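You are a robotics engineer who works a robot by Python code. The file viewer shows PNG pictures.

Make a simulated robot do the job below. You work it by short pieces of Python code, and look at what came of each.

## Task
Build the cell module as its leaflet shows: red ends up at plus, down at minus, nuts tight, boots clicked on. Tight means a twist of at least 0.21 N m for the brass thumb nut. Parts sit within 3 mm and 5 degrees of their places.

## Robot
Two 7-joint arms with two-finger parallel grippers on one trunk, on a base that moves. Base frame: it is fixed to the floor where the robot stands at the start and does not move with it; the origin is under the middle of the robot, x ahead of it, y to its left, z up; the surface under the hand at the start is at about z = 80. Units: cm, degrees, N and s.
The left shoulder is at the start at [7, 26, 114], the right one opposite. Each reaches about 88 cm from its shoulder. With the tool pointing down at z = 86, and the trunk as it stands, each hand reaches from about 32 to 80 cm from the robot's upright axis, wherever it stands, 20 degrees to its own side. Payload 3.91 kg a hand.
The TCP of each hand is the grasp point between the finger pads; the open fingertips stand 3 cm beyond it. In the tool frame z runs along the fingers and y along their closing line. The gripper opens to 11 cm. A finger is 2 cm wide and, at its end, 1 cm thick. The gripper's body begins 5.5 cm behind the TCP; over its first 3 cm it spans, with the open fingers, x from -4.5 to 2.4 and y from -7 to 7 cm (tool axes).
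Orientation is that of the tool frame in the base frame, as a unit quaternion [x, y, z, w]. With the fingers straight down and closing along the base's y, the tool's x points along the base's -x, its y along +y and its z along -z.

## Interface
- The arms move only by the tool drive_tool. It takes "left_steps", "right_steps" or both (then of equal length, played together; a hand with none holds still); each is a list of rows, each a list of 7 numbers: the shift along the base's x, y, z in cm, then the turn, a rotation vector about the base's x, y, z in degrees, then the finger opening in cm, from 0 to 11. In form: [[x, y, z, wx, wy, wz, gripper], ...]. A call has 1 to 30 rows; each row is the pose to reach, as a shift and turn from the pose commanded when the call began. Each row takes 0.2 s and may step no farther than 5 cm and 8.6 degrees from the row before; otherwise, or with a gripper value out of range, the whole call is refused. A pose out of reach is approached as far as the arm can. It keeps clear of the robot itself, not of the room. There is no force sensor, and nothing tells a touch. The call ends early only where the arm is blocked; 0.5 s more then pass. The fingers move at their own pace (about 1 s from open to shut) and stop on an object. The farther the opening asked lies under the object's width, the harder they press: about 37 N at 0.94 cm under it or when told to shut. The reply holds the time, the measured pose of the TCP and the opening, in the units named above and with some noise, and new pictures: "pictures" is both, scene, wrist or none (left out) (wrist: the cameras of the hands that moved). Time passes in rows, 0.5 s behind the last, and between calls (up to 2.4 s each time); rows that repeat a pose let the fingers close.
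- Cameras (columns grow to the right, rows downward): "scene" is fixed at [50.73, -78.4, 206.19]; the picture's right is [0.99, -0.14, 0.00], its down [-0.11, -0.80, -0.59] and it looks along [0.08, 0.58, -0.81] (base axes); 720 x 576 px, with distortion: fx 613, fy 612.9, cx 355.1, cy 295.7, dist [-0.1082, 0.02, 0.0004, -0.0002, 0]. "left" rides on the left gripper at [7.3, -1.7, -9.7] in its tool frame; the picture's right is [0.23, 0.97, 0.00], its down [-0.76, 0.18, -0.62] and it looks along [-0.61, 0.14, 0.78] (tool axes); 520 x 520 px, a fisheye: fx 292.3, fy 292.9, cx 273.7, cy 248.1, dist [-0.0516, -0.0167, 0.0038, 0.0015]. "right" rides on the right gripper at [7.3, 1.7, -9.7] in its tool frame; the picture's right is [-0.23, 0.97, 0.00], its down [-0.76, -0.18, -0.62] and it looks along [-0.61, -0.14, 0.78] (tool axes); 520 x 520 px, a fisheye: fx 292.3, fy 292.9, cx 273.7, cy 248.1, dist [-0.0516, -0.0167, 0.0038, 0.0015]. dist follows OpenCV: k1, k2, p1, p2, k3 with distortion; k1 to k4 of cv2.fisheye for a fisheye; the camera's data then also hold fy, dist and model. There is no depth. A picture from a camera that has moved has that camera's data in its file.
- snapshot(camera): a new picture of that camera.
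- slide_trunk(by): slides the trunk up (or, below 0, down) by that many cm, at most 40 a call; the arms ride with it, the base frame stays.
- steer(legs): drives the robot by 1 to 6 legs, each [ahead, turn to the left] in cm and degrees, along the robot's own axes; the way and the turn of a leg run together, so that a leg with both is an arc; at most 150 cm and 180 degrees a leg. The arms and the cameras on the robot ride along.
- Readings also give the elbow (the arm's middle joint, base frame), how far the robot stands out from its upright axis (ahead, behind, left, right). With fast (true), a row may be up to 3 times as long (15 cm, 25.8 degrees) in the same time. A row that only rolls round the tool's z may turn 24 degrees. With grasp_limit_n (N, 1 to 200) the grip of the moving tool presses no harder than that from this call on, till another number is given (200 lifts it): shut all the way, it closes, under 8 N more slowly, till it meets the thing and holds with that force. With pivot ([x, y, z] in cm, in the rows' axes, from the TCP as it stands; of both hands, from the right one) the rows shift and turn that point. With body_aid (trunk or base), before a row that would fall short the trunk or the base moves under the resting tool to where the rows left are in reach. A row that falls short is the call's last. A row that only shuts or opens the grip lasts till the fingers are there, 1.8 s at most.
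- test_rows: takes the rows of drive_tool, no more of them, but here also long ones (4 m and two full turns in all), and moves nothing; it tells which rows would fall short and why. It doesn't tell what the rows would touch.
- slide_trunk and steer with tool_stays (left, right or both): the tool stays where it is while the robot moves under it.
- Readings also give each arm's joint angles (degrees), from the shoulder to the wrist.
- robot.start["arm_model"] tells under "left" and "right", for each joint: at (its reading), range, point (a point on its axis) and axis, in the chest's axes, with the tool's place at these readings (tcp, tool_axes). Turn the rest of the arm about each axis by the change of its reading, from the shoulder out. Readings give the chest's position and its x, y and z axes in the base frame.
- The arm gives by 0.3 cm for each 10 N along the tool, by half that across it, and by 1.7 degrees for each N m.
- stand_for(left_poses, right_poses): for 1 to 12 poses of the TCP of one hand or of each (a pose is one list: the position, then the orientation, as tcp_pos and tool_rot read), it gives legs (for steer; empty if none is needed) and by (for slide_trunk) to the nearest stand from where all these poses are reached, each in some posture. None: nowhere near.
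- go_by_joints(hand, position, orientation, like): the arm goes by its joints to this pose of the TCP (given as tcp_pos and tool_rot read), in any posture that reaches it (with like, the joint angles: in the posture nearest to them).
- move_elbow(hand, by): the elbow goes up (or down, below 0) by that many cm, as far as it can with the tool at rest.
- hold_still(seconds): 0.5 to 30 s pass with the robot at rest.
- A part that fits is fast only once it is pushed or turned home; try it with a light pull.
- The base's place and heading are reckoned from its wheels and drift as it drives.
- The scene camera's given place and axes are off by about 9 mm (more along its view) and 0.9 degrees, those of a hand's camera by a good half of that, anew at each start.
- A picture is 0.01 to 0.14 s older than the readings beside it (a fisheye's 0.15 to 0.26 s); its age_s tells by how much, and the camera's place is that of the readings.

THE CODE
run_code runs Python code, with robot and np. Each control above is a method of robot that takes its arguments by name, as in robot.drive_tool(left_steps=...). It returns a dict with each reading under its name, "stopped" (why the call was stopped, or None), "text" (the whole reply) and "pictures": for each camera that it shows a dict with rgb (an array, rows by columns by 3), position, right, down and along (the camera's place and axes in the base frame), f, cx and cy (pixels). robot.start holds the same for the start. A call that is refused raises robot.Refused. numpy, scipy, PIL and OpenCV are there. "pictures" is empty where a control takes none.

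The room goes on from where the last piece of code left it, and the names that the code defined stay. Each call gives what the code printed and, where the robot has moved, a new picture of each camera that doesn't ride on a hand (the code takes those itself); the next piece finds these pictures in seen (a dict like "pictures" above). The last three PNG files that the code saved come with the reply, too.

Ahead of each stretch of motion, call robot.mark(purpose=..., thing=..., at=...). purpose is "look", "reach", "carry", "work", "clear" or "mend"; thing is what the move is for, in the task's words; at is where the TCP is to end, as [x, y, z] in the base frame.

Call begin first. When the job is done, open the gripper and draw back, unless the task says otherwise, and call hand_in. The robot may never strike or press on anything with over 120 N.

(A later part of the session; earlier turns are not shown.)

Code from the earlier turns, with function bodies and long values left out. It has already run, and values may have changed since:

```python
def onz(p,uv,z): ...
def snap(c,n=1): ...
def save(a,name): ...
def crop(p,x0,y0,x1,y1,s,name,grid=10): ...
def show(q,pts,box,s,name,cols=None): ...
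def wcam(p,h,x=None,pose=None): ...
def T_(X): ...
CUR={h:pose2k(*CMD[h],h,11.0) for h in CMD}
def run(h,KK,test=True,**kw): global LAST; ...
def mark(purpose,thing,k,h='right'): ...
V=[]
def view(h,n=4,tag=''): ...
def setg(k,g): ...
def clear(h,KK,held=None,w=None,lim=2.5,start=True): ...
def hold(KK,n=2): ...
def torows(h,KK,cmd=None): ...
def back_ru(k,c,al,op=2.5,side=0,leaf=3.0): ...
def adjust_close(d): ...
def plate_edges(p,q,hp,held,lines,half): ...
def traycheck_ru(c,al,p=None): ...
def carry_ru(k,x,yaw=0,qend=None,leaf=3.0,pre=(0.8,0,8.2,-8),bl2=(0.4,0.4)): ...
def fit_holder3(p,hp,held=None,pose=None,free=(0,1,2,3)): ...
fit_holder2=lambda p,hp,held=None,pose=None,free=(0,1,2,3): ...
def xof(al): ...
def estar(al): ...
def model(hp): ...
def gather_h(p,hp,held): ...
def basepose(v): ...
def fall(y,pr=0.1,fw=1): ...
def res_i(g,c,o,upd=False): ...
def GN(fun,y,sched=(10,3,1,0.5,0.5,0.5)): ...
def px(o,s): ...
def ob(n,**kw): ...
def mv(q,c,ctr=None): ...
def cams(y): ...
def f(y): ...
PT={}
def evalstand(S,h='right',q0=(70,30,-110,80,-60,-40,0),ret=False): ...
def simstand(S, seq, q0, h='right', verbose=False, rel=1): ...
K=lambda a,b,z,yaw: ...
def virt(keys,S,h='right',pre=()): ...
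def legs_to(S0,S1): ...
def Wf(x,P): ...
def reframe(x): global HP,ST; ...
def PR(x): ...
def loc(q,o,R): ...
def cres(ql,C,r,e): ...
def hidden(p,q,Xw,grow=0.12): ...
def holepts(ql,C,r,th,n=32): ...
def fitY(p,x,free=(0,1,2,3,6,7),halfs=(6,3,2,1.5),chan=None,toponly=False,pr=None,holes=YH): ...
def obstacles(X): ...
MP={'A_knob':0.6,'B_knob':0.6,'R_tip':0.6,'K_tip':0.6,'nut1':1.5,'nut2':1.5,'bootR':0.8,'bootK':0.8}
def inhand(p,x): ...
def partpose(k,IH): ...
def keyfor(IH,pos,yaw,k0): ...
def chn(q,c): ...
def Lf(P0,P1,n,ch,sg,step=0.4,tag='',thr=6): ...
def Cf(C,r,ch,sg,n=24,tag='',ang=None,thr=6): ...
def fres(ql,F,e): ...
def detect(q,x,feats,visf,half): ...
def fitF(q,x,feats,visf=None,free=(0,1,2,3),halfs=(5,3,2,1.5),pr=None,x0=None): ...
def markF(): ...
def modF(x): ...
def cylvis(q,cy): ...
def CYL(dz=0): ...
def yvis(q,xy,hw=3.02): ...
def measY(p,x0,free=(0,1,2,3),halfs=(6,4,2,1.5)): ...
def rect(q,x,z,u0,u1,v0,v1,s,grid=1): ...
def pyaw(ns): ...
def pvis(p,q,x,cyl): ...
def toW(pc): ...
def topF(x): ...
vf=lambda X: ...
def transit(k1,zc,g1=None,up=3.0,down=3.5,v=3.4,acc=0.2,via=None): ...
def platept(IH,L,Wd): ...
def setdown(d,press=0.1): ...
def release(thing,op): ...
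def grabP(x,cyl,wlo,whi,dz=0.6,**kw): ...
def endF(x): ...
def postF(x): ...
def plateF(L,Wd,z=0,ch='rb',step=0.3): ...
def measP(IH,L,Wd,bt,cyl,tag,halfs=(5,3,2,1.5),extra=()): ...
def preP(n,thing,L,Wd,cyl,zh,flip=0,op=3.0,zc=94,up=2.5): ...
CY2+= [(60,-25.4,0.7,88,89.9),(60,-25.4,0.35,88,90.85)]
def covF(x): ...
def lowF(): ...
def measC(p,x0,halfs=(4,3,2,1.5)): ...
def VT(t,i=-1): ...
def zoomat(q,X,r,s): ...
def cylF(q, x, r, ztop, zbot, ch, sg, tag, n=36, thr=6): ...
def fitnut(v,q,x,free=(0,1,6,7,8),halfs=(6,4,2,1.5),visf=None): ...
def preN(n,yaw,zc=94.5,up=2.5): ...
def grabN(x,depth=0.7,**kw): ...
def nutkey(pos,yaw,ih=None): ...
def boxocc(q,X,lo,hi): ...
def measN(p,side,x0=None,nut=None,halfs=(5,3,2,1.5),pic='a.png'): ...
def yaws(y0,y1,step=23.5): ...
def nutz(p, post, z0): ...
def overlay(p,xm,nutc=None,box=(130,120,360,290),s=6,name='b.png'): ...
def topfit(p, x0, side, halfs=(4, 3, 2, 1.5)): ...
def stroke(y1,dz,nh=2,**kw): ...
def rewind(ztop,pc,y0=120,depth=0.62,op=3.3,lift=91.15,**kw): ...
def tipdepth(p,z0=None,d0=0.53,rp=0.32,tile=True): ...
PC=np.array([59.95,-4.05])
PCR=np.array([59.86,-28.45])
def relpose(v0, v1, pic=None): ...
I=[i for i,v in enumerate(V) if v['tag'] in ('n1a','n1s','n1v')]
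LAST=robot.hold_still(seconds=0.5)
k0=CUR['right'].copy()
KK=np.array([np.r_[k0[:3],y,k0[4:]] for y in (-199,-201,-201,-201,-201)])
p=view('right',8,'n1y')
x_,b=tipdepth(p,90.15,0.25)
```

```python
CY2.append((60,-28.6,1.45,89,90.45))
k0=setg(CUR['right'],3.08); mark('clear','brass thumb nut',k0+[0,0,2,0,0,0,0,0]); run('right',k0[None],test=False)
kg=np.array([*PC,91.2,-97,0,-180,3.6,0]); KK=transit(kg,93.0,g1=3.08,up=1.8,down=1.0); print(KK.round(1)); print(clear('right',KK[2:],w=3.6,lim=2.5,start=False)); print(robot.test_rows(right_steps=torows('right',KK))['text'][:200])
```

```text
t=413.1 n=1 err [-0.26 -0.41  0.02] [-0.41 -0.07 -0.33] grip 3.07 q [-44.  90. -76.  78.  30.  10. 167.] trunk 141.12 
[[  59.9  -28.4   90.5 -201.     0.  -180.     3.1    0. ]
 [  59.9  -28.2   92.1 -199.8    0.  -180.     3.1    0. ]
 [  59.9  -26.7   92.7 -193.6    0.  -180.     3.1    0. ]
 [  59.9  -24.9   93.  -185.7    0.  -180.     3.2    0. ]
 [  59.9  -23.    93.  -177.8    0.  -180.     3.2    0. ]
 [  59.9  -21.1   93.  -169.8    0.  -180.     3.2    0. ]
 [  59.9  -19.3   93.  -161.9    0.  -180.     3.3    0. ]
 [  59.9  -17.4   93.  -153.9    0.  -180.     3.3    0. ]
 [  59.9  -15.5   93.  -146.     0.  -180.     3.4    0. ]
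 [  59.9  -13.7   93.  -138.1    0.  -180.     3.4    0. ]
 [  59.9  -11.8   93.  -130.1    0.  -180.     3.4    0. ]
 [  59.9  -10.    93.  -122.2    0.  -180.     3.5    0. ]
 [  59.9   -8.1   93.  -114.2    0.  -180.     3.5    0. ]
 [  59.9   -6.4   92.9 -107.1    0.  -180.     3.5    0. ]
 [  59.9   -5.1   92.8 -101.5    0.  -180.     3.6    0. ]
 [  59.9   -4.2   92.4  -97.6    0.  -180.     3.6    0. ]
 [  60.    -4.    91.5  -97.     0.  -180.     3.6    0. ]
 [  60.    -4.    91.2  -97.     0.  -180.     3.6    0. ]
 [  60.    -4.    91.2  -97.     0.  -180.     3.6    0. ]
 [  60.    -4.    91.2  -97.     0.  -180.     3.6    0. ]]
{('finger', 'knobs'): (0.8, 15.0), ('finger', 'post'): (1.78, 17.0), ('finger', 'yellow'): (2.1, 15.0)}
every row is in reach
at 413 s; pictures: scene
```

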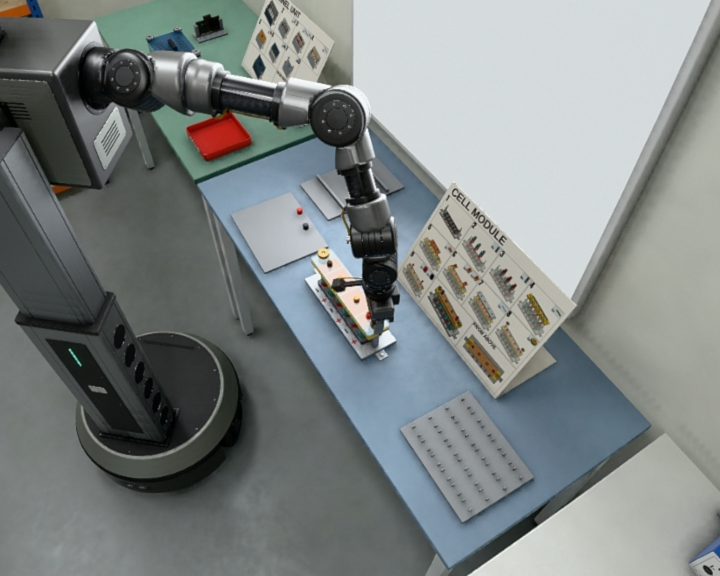

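```python
KK=transit(kg,93.4,g1=3.08,up=1.4,down=1.0); mark('reach','brass thumb nut',[*PC,89.6,-97,0,-180,0]); run('right',KK)
p=view('right',8,'n2pre'); q=wcam(p,'right',pose=p['cmd'])
x2,E,st,sd=fitnut(p,q,[*PC,90.2,0,0,0,1.41,0.9,0.47],free=(0,1),halfs=(6,4,3,2,1.5)); print(x2.round(2),st)
x3,E,st,sd=fitnut(p,q,x2,free=(0,1,2),halfs=(3,2,1.5)); print(x3.round(2),st)
xm,post=measN(p,1,[59.9,-16.25,82.3,0,0,0])
```

```text
t=417.2 n=20 err [-0.08 -0.37  0.19] [ 0.11 -0.2  -0.32] grip 3.49 q [-48. 103. -39. 115.  -2. -16.  68.] trunk 141.21 
[59.95 -4.08 90.2   0.    0.    0.    1.41  0.9   0.47] {'top': (19, -0.07, 0.12), 'bot': (14, -0.65, 0.65), 'hole': (20, -0.12, 0.33)}
[59.99 -3.96 89.99  0.    0.    0.    1.41  0.9   0.47] {'top': (19, 0.07, 0.07), 'bot': (15, -0.08, 0.18), 'hole': (20, -0.09, 0.37)}
 module [ 59.91 -16.33  82.27  -0.15] {'mark': (48, 0.04, 0.14), 'front': (26, -0.16, 0.16), 'left': (3, 0.21, 0.21)} [0.01  0.02  0.075 0.079]
 post by model [59.94 -4.13] by foot [59.94 -4.13] {}
at 417 s; pictures: scene, a.png
```

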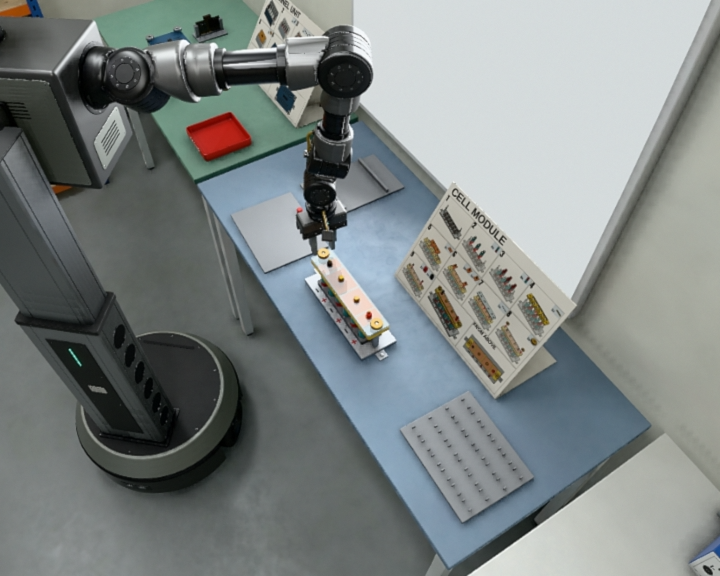

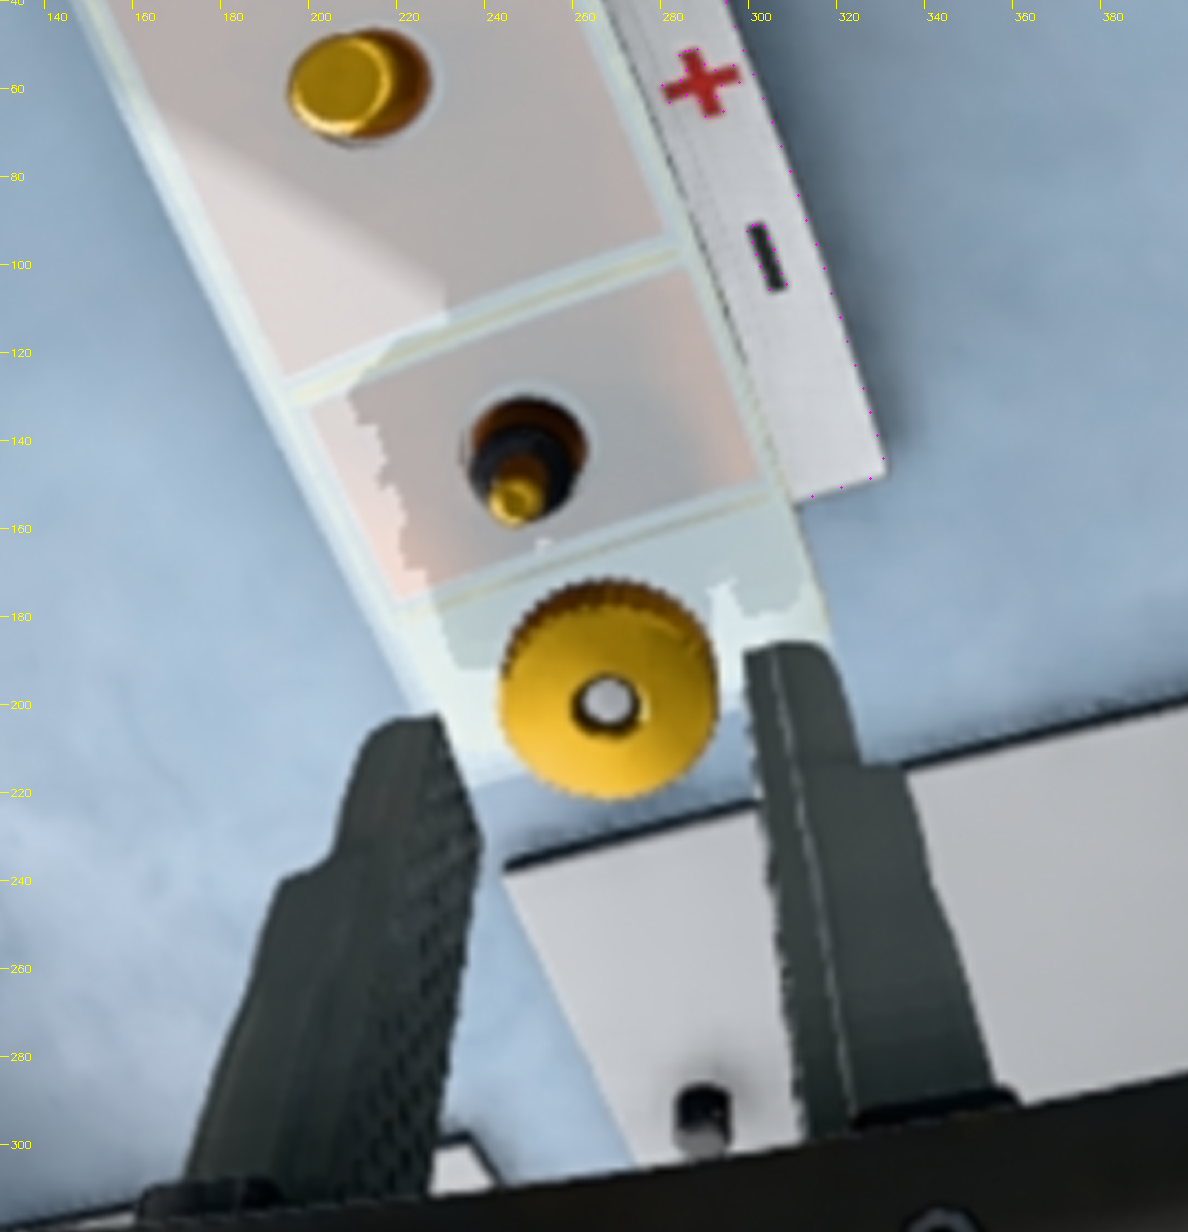

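```python
k0=CUR['right'].copy(); k1=np.array([59.95,-4.07,89.55,-97,0,-180,3.6,0])
KK=np.array([k0+(k1-k0)*s for s in (0.3,0.7,1,1)]+[setg(k1,0)]); run('right',KK,grasp_limit_n=32); print(LAST['right_joint angles'])
mark('work','brass thumb nut',np.r_[k1[:3],-125,k1[4:]])
def nudge(y1,step=6):
    k0=CUR['right'].copy(); n=int(np.ceil(abs(y1-k0[3])/step)); KK=hold(np.array([np.r_[k0[:3],y,k0[4:]] for y in np.linspace(k0[3],y1,n+1)[1:]]),3)
    run('right',KK); print(LAST['right_joint angles'], 'j7+yaw',round(LAST['right_joint angles'][6]+y1,1))
pL0=view('right',8,'n2t0'); nudge(-112); p=view('right',8,'n2t1'); x_,b=tipdepth(p,90.12,0.22); save(b,'a.png')
```

```text
t=419.1 n=5 err [-0.31 -0.38  0.18] [ 0.11 -0.2  -0.32] grip 2.53 q [-46.  98. -37. 112.  -7. -16.  66.] trunk 141.33 
[-46.3, 98.3, -36.6, 112.1, -6.8, -16.3, 66.0]
t=420.4 n=6 err [-0.31 -0.38  0.17] [ 0.08 -0.21  0.27] grip 2.53 q [-45.  98. -38. 112.  -8. -16.  80.] trunk 141.33 
[-44.7, 98.0, -37.7, 112.1, -7.5, -16.2, 80.3] j7+yaw -31.7
n2t1 [60.01 -3.96 90.12] {'top': (8, 0.37, 0.37), 'bot': (10, -0.03, 0.06), 'hole': (18, 0.07, 0.32)} depth 0.231 {'tip': (15, -0.01, 0.18)}
at 420 s; pictures: scene, a.png
```

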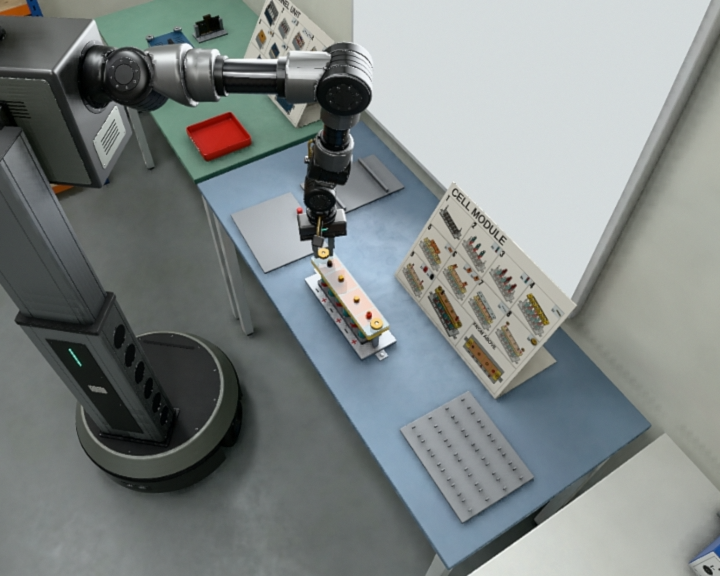

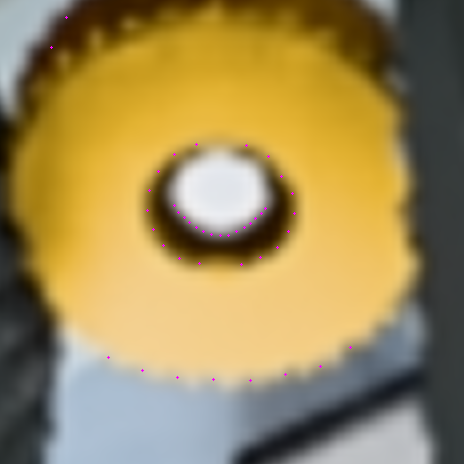

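```python
nudge(-115); pA=view('right',8,'n2t2')
k0=setg(CUR['right'],3.3); mark('clear','brass thumb nut',k0+[0,0,3,0,0,0,0,0]); run('right',k0[None],test=False); print(LAST['right_joint angles'])
pB=view('right',8,'n2t3'); relpose(pB,pA,'a.png'); 
s=snap('scene',8); crop(s,290,235,410,365,7,'b.png',10);
```

```text
t=421.3 n=4 err [-0.3  -0.37  0.17] [ 0.15 -0.07  0.51] grip 2.53 q [-44.  98. -38. 112.  -8. -16.  83.] trunk 141.33 
[-44.4, 98.0, -37.8, 112.0, -7.7, -16.2, 83.0] j7+yaw -32.0
t=422.1 n=1 err [-0.27 -0.38  0.15] [ 0.    0.   -0.22] grip 3.31 q [-44.  98. -38. 112.  -8. -16.  84.] trunk 141.33 
[-44.3, 97.9, -37.8, 112.0, -7.8, -16.1, 83.8]
n2t3 n2t2 57 shift [0.   0.01 0.03] turn [-0.1   0.11  0.62] sd 0.029 res 0.41
at 422 s; pictures: scene, a.png, b.png
```

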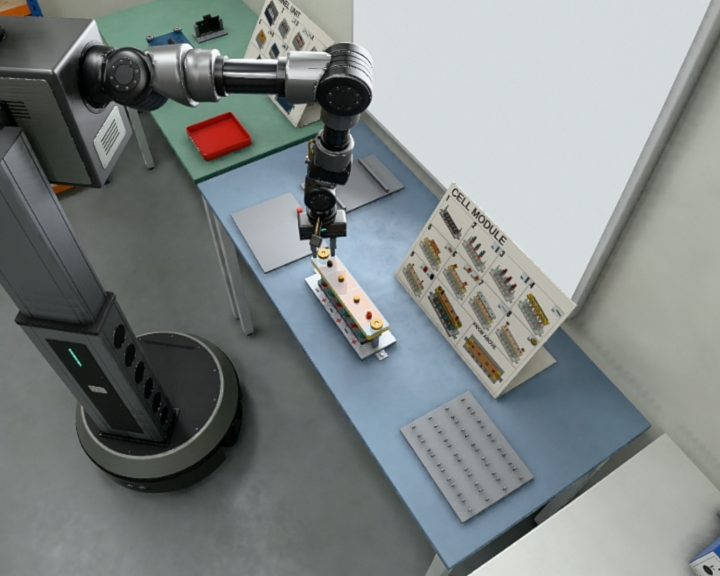

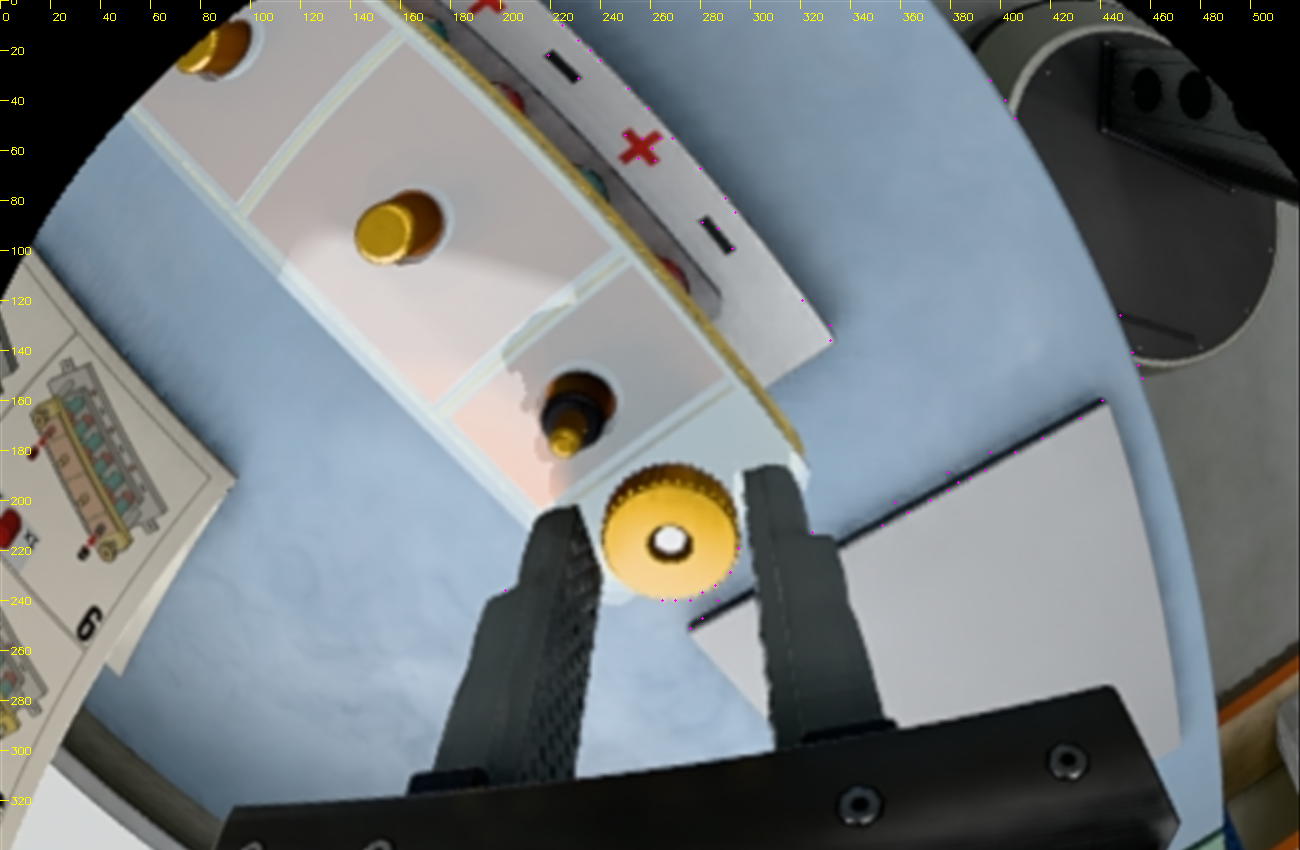

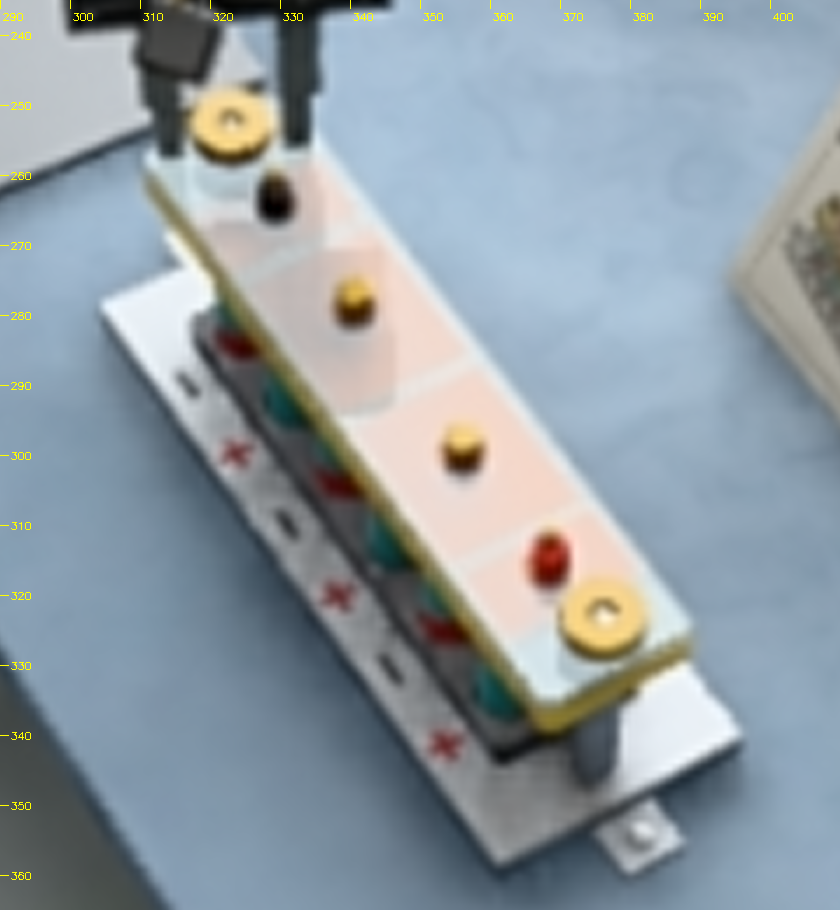

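```python
print(PT['bootK'],PT['bootR'])
kg=np.array([PT['bootK'][0],PT['bootK'][1]+0.2,83.1,-90,0,-180,2.9,0]); KK=transit(kg,92.6,g1=3.3,up=1.6,down=2.5)
cl=clear('right',KK[2:],w=3.3,lim=2.5,start=False); print(KK[:,:4].round(1),cl)
assert all(v[0]>1.0 for k,v in cl.items() if 1<v[1]<len(KK)-9)
mark('reach','black boot',np.r_[kg[:2],81.3,kg[3:]]); run('right',KK)
p=view('right',8,'bKpre'); crop(p,200,140,340,260,9,'a.png',10);
```

```text
[64.0324013  13.26456643 81.97031463] [65.36964799 19.2636333  81.98081494]
[[  60.    -4.1   90.3 -115. ]
 [  60.    -3.7   91.8 -114.5]
 [  60.5   -1.6   92.5 -111.4]
 [  61.2    1.4   92.6 -107.2]
 [  61.9    4.3   92.6 -103. ]
 [  62.6    7.3   92.6  -98.8]
 [  63.3   10.2   92.4  -94.6]
 [  63.8   12.5   90.5  -91.4]
 [  64.    13.3   87.9  -90.2]
 [  64.    13.5   85.8  -90. ]
 [  64.    13.5   84.3  -90. ]
 [  64.    13.5   83.4  -90. ]
 [  64.    13.5   83.1  -90. ]
 [  64.    13.5   83.1  -90. ]
 [  64.    13.5   83.1  -90. ]] {('finger', 'knobs'): (2.12, 0.0), ('finger', 'parts'): (1.41, 10.0), ('finger', 'mat'): (2.15, 12.0)}
t=425.4 n=15 err [-0.11 -0.32  0.08] [ 0.19  0.12 -0.61] grip 2.93 q [ -0.  62. -30.  97. -64. -31.  58.] trunk 141.07
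at 425 s; pictures: scene, a.png
```

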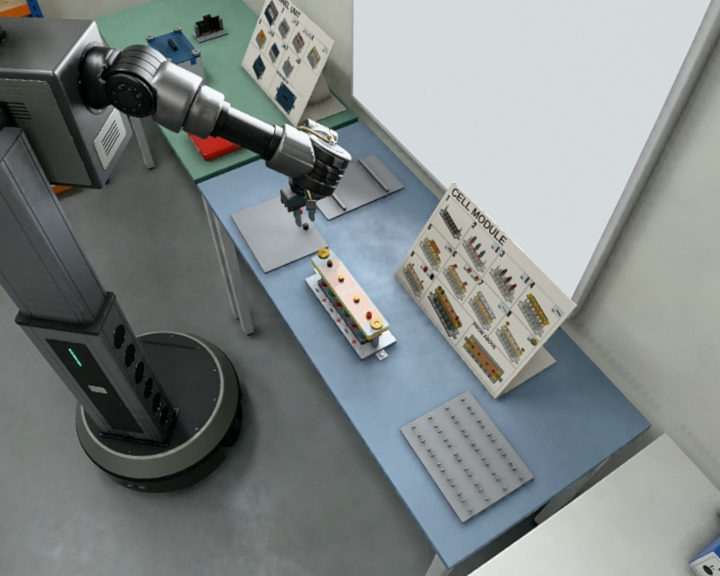

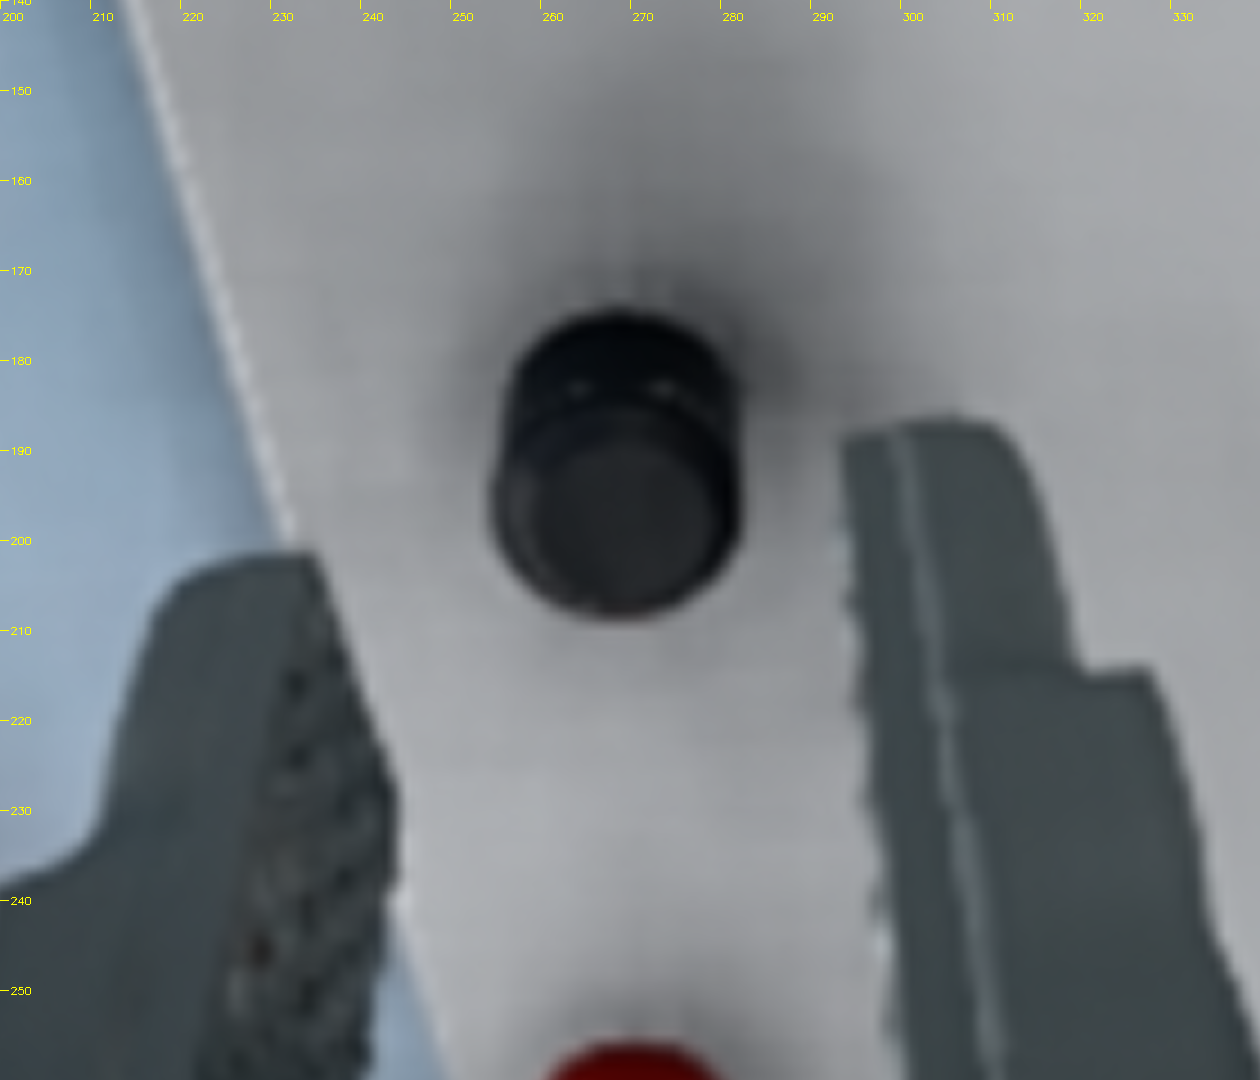

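```python
def fitboot(v,q,x,ch,sg,free=(0,1,6,7),halfs=(5,3,2,1.5),extra=None):
    # origin: centre of the bottom; x[6] radius, x[7] height of the shoulder
    x=np.array(x,float); a=[np.arctan2(F['N'][:,1],F['N'][:,0]) for F in cylF(q,x,x[6],x[7],0,ch,sg,'')]
    mk=lambda x:[Cf([0,0,x[7]],x[6],ch,sg,tag='top',ang=a[0],thr=4),Cf([0,0,0],x[6],ch,sg,tag='bot',ang=a[1],thr=4)]
    return fitF(q,x,mk,lambda X:~hidden(v,q,X),free=free,halfs=halfs)
q=wcam(p,'right',pose=p['cmd'])
xB,E,st,sd=fitboot(p,q,[64.03,13.4,80.75,0,0,0,0.77,1.1],'G',1); print(xB.round(2),st,sd.round(3)); show(q,E,(230,160,310,225),14,'a.png')
print(T_(onz(q,(269.0,198.2),82.0)).round(2),T_(onz(q,(269.0,198.2),82.15)).round(2))
```

```text
[63.94 13.19 80.75  0.    0.    0.    0.78  1.34] {'top': (17, -0.0, 0.1), 'bot': (15, -0.03, 0.05)} [0.009 0.022 0.017 0.074]
[63.95 13.33 82.  ] [63.92 13.25 82.15]
at 425 s; pictures: a.png
```

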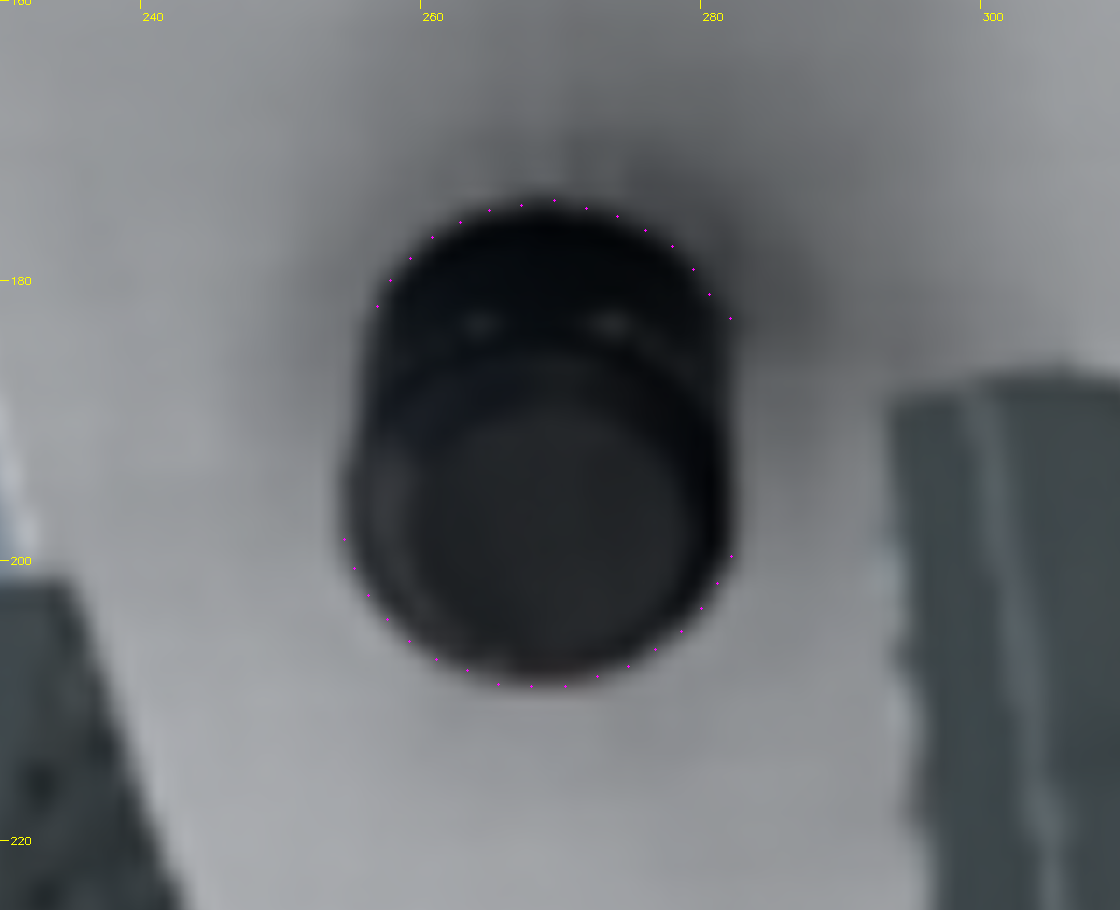

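```python
def grabB(x,ch,sg,zt=81.22,**kw):
    k0=CUR['right'].copy(); kg=k0.copy(); kg[:3]=[x[0],x[1],zt]; D=kg-k0; Dz=np.zeros(8); Dz[2]=D[2]; D[2]=0
    KK=np.array([k0+D*s+Dz*t for s,t in ((0.6,0.15),(1,0.5),(1,0.85),(1,1),(1,1))]+[setg(kg,0)]); run('right',KK,**kw)
    p=view('right',8,'Bgrip'); q=wcam(p,'right',pose=p['cmd'])
    x2,E,st,sd=fitboot(p,q,x,ch,sg,free=(0,1),halfs=(4,3,2,1.5)); IH=inhand(p,x2); print(x2.round(2),st,sd.round(2),IH[0].round(2)); show(q,E,(220,170,320,250),11,'b.png'); return IH
IHB=grabB(xB,'G',1,grasp_limit_n=32)
```

```text
t=427.4 n=6 err [-0.12 -0.23  0.03] [ 0.1   0.06 -0.04] grip 1.51 q [ -0.  61. -31.  94. -61. -31.  54.] trunk 141.07 
[63.93 13.14 80.75  0.    0.    0.    0.78  1.34] {'top': (6, -0.0, 0.07), 'bot': (10, -0.03, 0.13)} [0.02 0.01] [0.06 0.01 3.47]
at 427 s; pictures: scene, b.png
```

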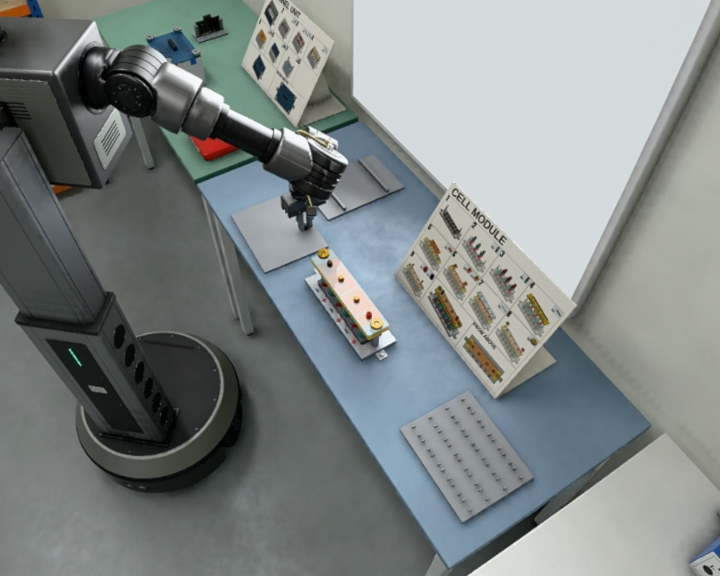

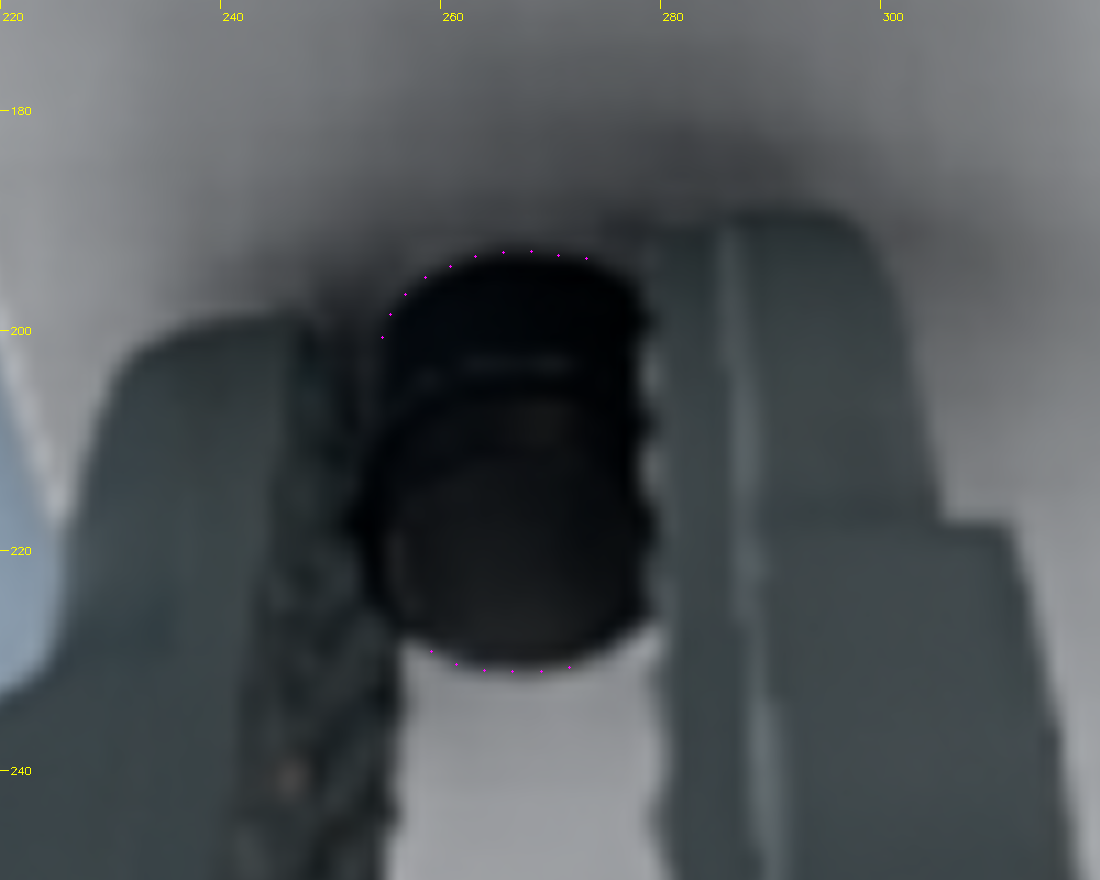

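```python
del MP['bootK']
bkey=lambda pos,yaw=-90: nutkey(pos,yaw,IHB[0])
SK=np.array([59.93,-7.27]); kh=bkey((*SK,92.6)); KK=transit(kh,94.6,up=3,down=1.0)
cl=clear('right',KK[3:],w=1.5,lim=2.5,start=False); print(KK[:,:3].round(1),cl); assert all(v[0]>1.5 for v in cl.values())
mark('carry','black boot',bkey((*SK,89.6))); run('right',KK)
p=view('right',8,'bKhover'); q=wcam(p,'right',pose=p['cmd'])
xm,post=measN(p,1,[59.9,-16.3,82.3,0,0,0],pic='b.png'); crop(p,225,150,315,245,11,'a.png',5);
```

```text
[[63.9 13.2 82.1]
 [63.9 13.2 83.8]
 [63.9 13.1 86.3]
 [63.9 12.8 89.5]
 [63.6 11.7 92.6]
 [63.2  9.2 94.5]
 [62.5  6.  94.6]
 [61.9  2.9 94.6]
 [61.3 -0.3 94.6]
 [60.7 -3.2 94.6]
 [60.3 -5.4 94.5]
 [60.  -7.  94.3]
 [59.9 -7.2 93.4]
 [59.9 -7.2 93.1]
 [59.9 -7.2 93.1]
 [59.9 -7.2 93.1]] {('finger', 'knobs'): (2.25, 12.0)}
t=430.8 n=16 err [-0.35 -0.3   0.21] [ 0.06 -0.1  -0.45] grip 1.51 q [-26. 104. -63. 115.  -1. -13.  57.] trunk 141.07 
 module [ 60.04 -16.37  82.22  -0.06] {'mark': (71, -0.06, 0.26), 'front': (34, -0.17, 0.17), 'left': (2, 0.28, 0.28)} [0.01  0.014 0.072 0.071]
 post by model [60.05 -4.17] by foot [60.05 -4.17] {}
at 431 s; pictures: scene, b.png, a.png
```

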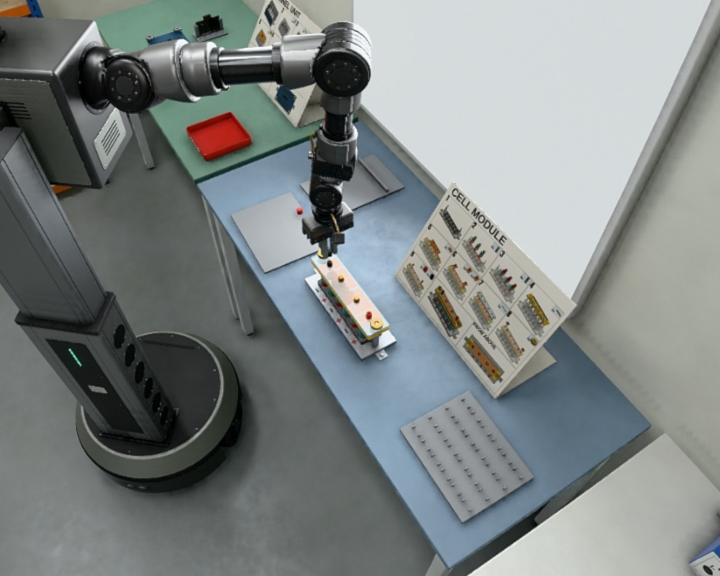

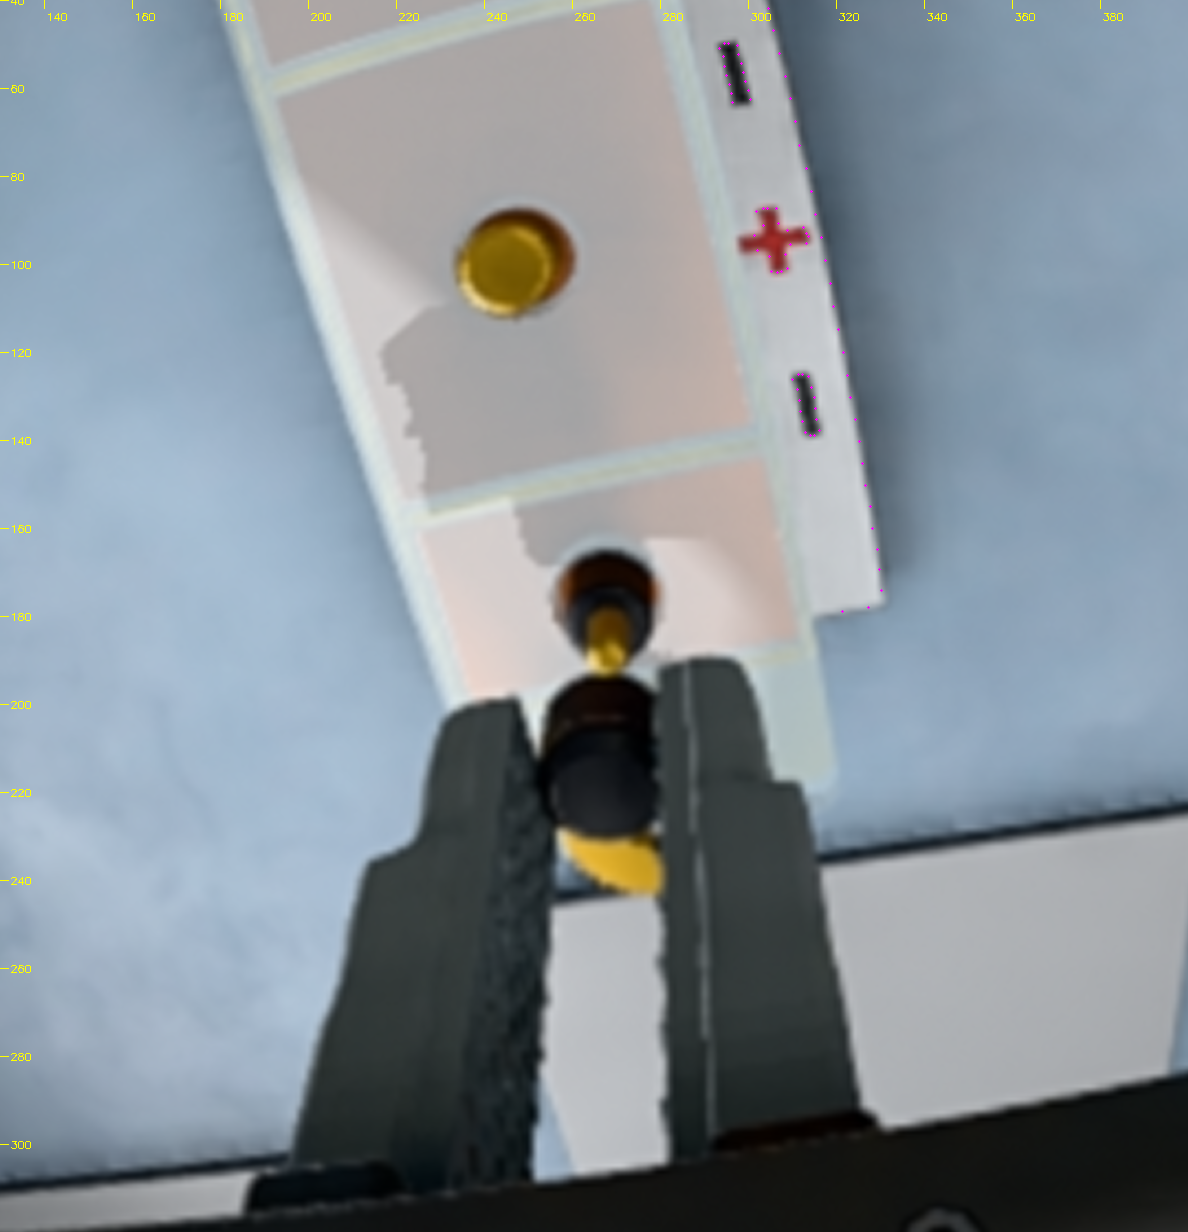

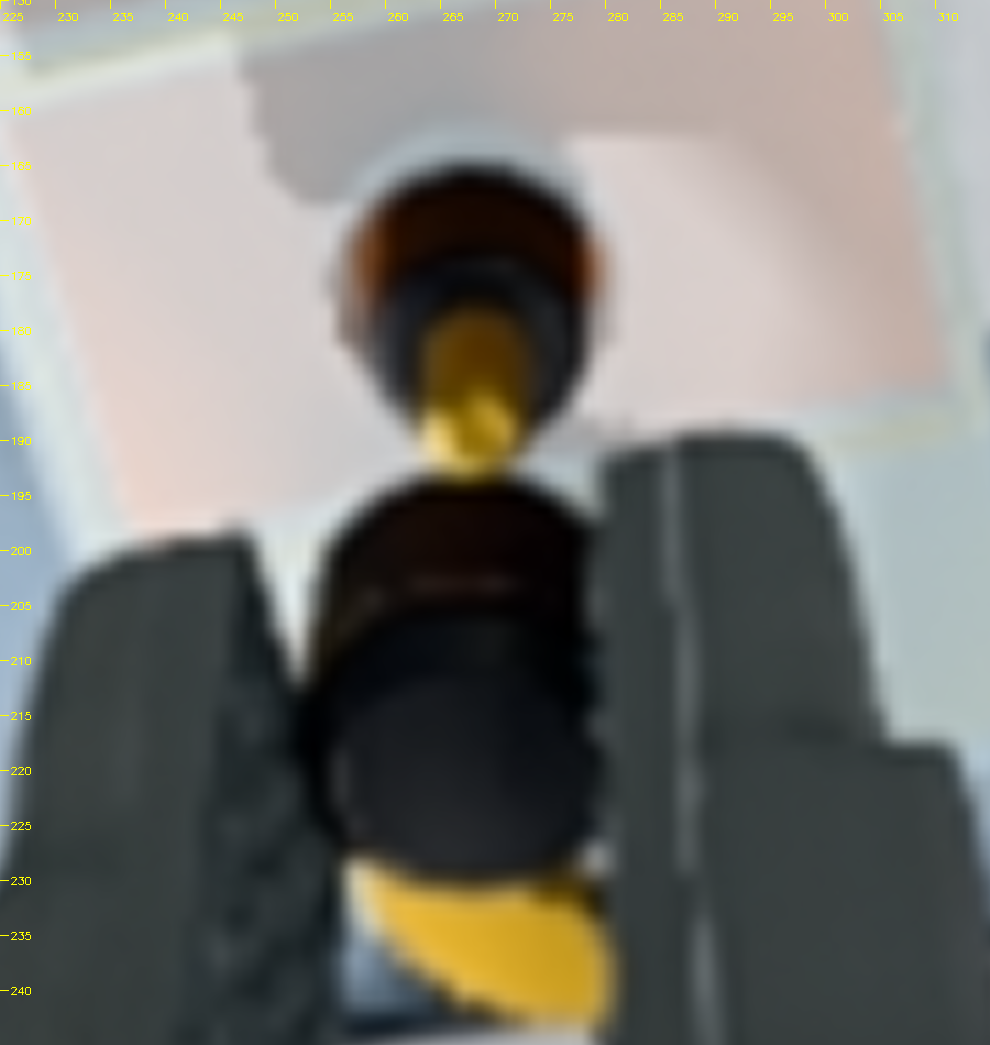

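```python
x2,E,st,sd=fitboot(p,q,[*SK,92.6,0,0,0,0.78,1.34],'G',1,free=(0,1),halfs=(3,2,1.5)); print(x2.round(2),st,inhand(p,x2)[0].round(2))
for zm in (82.15,82.3):
    print(zm,'tip',T_(onz(q,(268.1,189.4),zm+8.32)).round(2),'sleeve',T_(onz(q,(268.3,181.7),zm+7.36)).round(2),'link',T_(onz(q,(244.5,101.3),zm+7.38)).round(2))
# the tip in earlier views with the hand at yaw -97 and -115
for tag,uv in (('n2pre',(246.9,153.8)),('n2t3',(226.2,176.6))):
    v=[v for v in V if v['tag']==tag][-1]; qq=wcam(v,'right',pose=v['cmd']); print(tag,T_(onz(qq,uv,90.55)).round(2))
```

```text
[59.92 -7.27 92.6   0.    0.    0.    0.78  1.34] {'top': (6, -0.25, 0.25), 'bot': (10, -0.13, 0.18)} [0.05 0.02 3.47]
82.15 tip [59.98 -7.16 90.47] sleeve [59.97 -7.23 89.51] link [ 60.08 -12.68  89.53]
82.3 tip [59.96 -7.24 90.62] sleeve [59.95 -7.3  89.66] link [ 60.06 -12.7   89.68]
n2pre [59.9  -7.22 90.55]
n2t3 [59.9  -7.18 90.55]
at 431 s; pictures: none, as the robot has not moved
```

```python
SK=np.array([59.93,-7.24]); KK=np.array([bkey((*SK,z)) for z in (92.0,91.2,90.6,90.2,89.85,89.6,89.6,89.6)]); run('right',KK)
p=view('right',8,'bK1'); q=wcam(p,'right',pose=p['cmd'])
x2,E,st,sd=fitboot(p,q,[*SK,89.6,0,0,0,0.78,1.34],'G',1,free=(0,1),halfs=(3,2,1.5)); print(x2.round(2),st,inhand(p,x2)[0].round(2))
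xm,post=measN(p,1,[59.95,-16.3,82.25,0,0,0],pic='b.png'); crop(p,225,160,315,255,11,'a.png',5);
```

```text
t=432.6 n=8 err [-0.15 -0.33  0.51] [-0.1  -0.06 -0.45] grip 1.51 q [-26.  99. -60. 111.  -4. -13.  56.] trunk 141.2 
[59.89 -7.31 89.6   0.    0.    0.    0.78  1.34] {'top': (5, 0.01, 0.25), 'bot': (3, -0.01, 0.3)} [0.12 0.05 3.47]
 module [ 60.01 -16.23  81.74  -0.06] {'mark': (67, 0.01, 0.23), 'front': (33, -0.19, 0.19), 'left': (2, 1.07, 1.07)} [0.01  0.015 0.086 0.065]
 post by model [60.02 -4.03] by foot [60.02 -4.03] {}
at 433 s; pictures: scene, b.png, a.png
```

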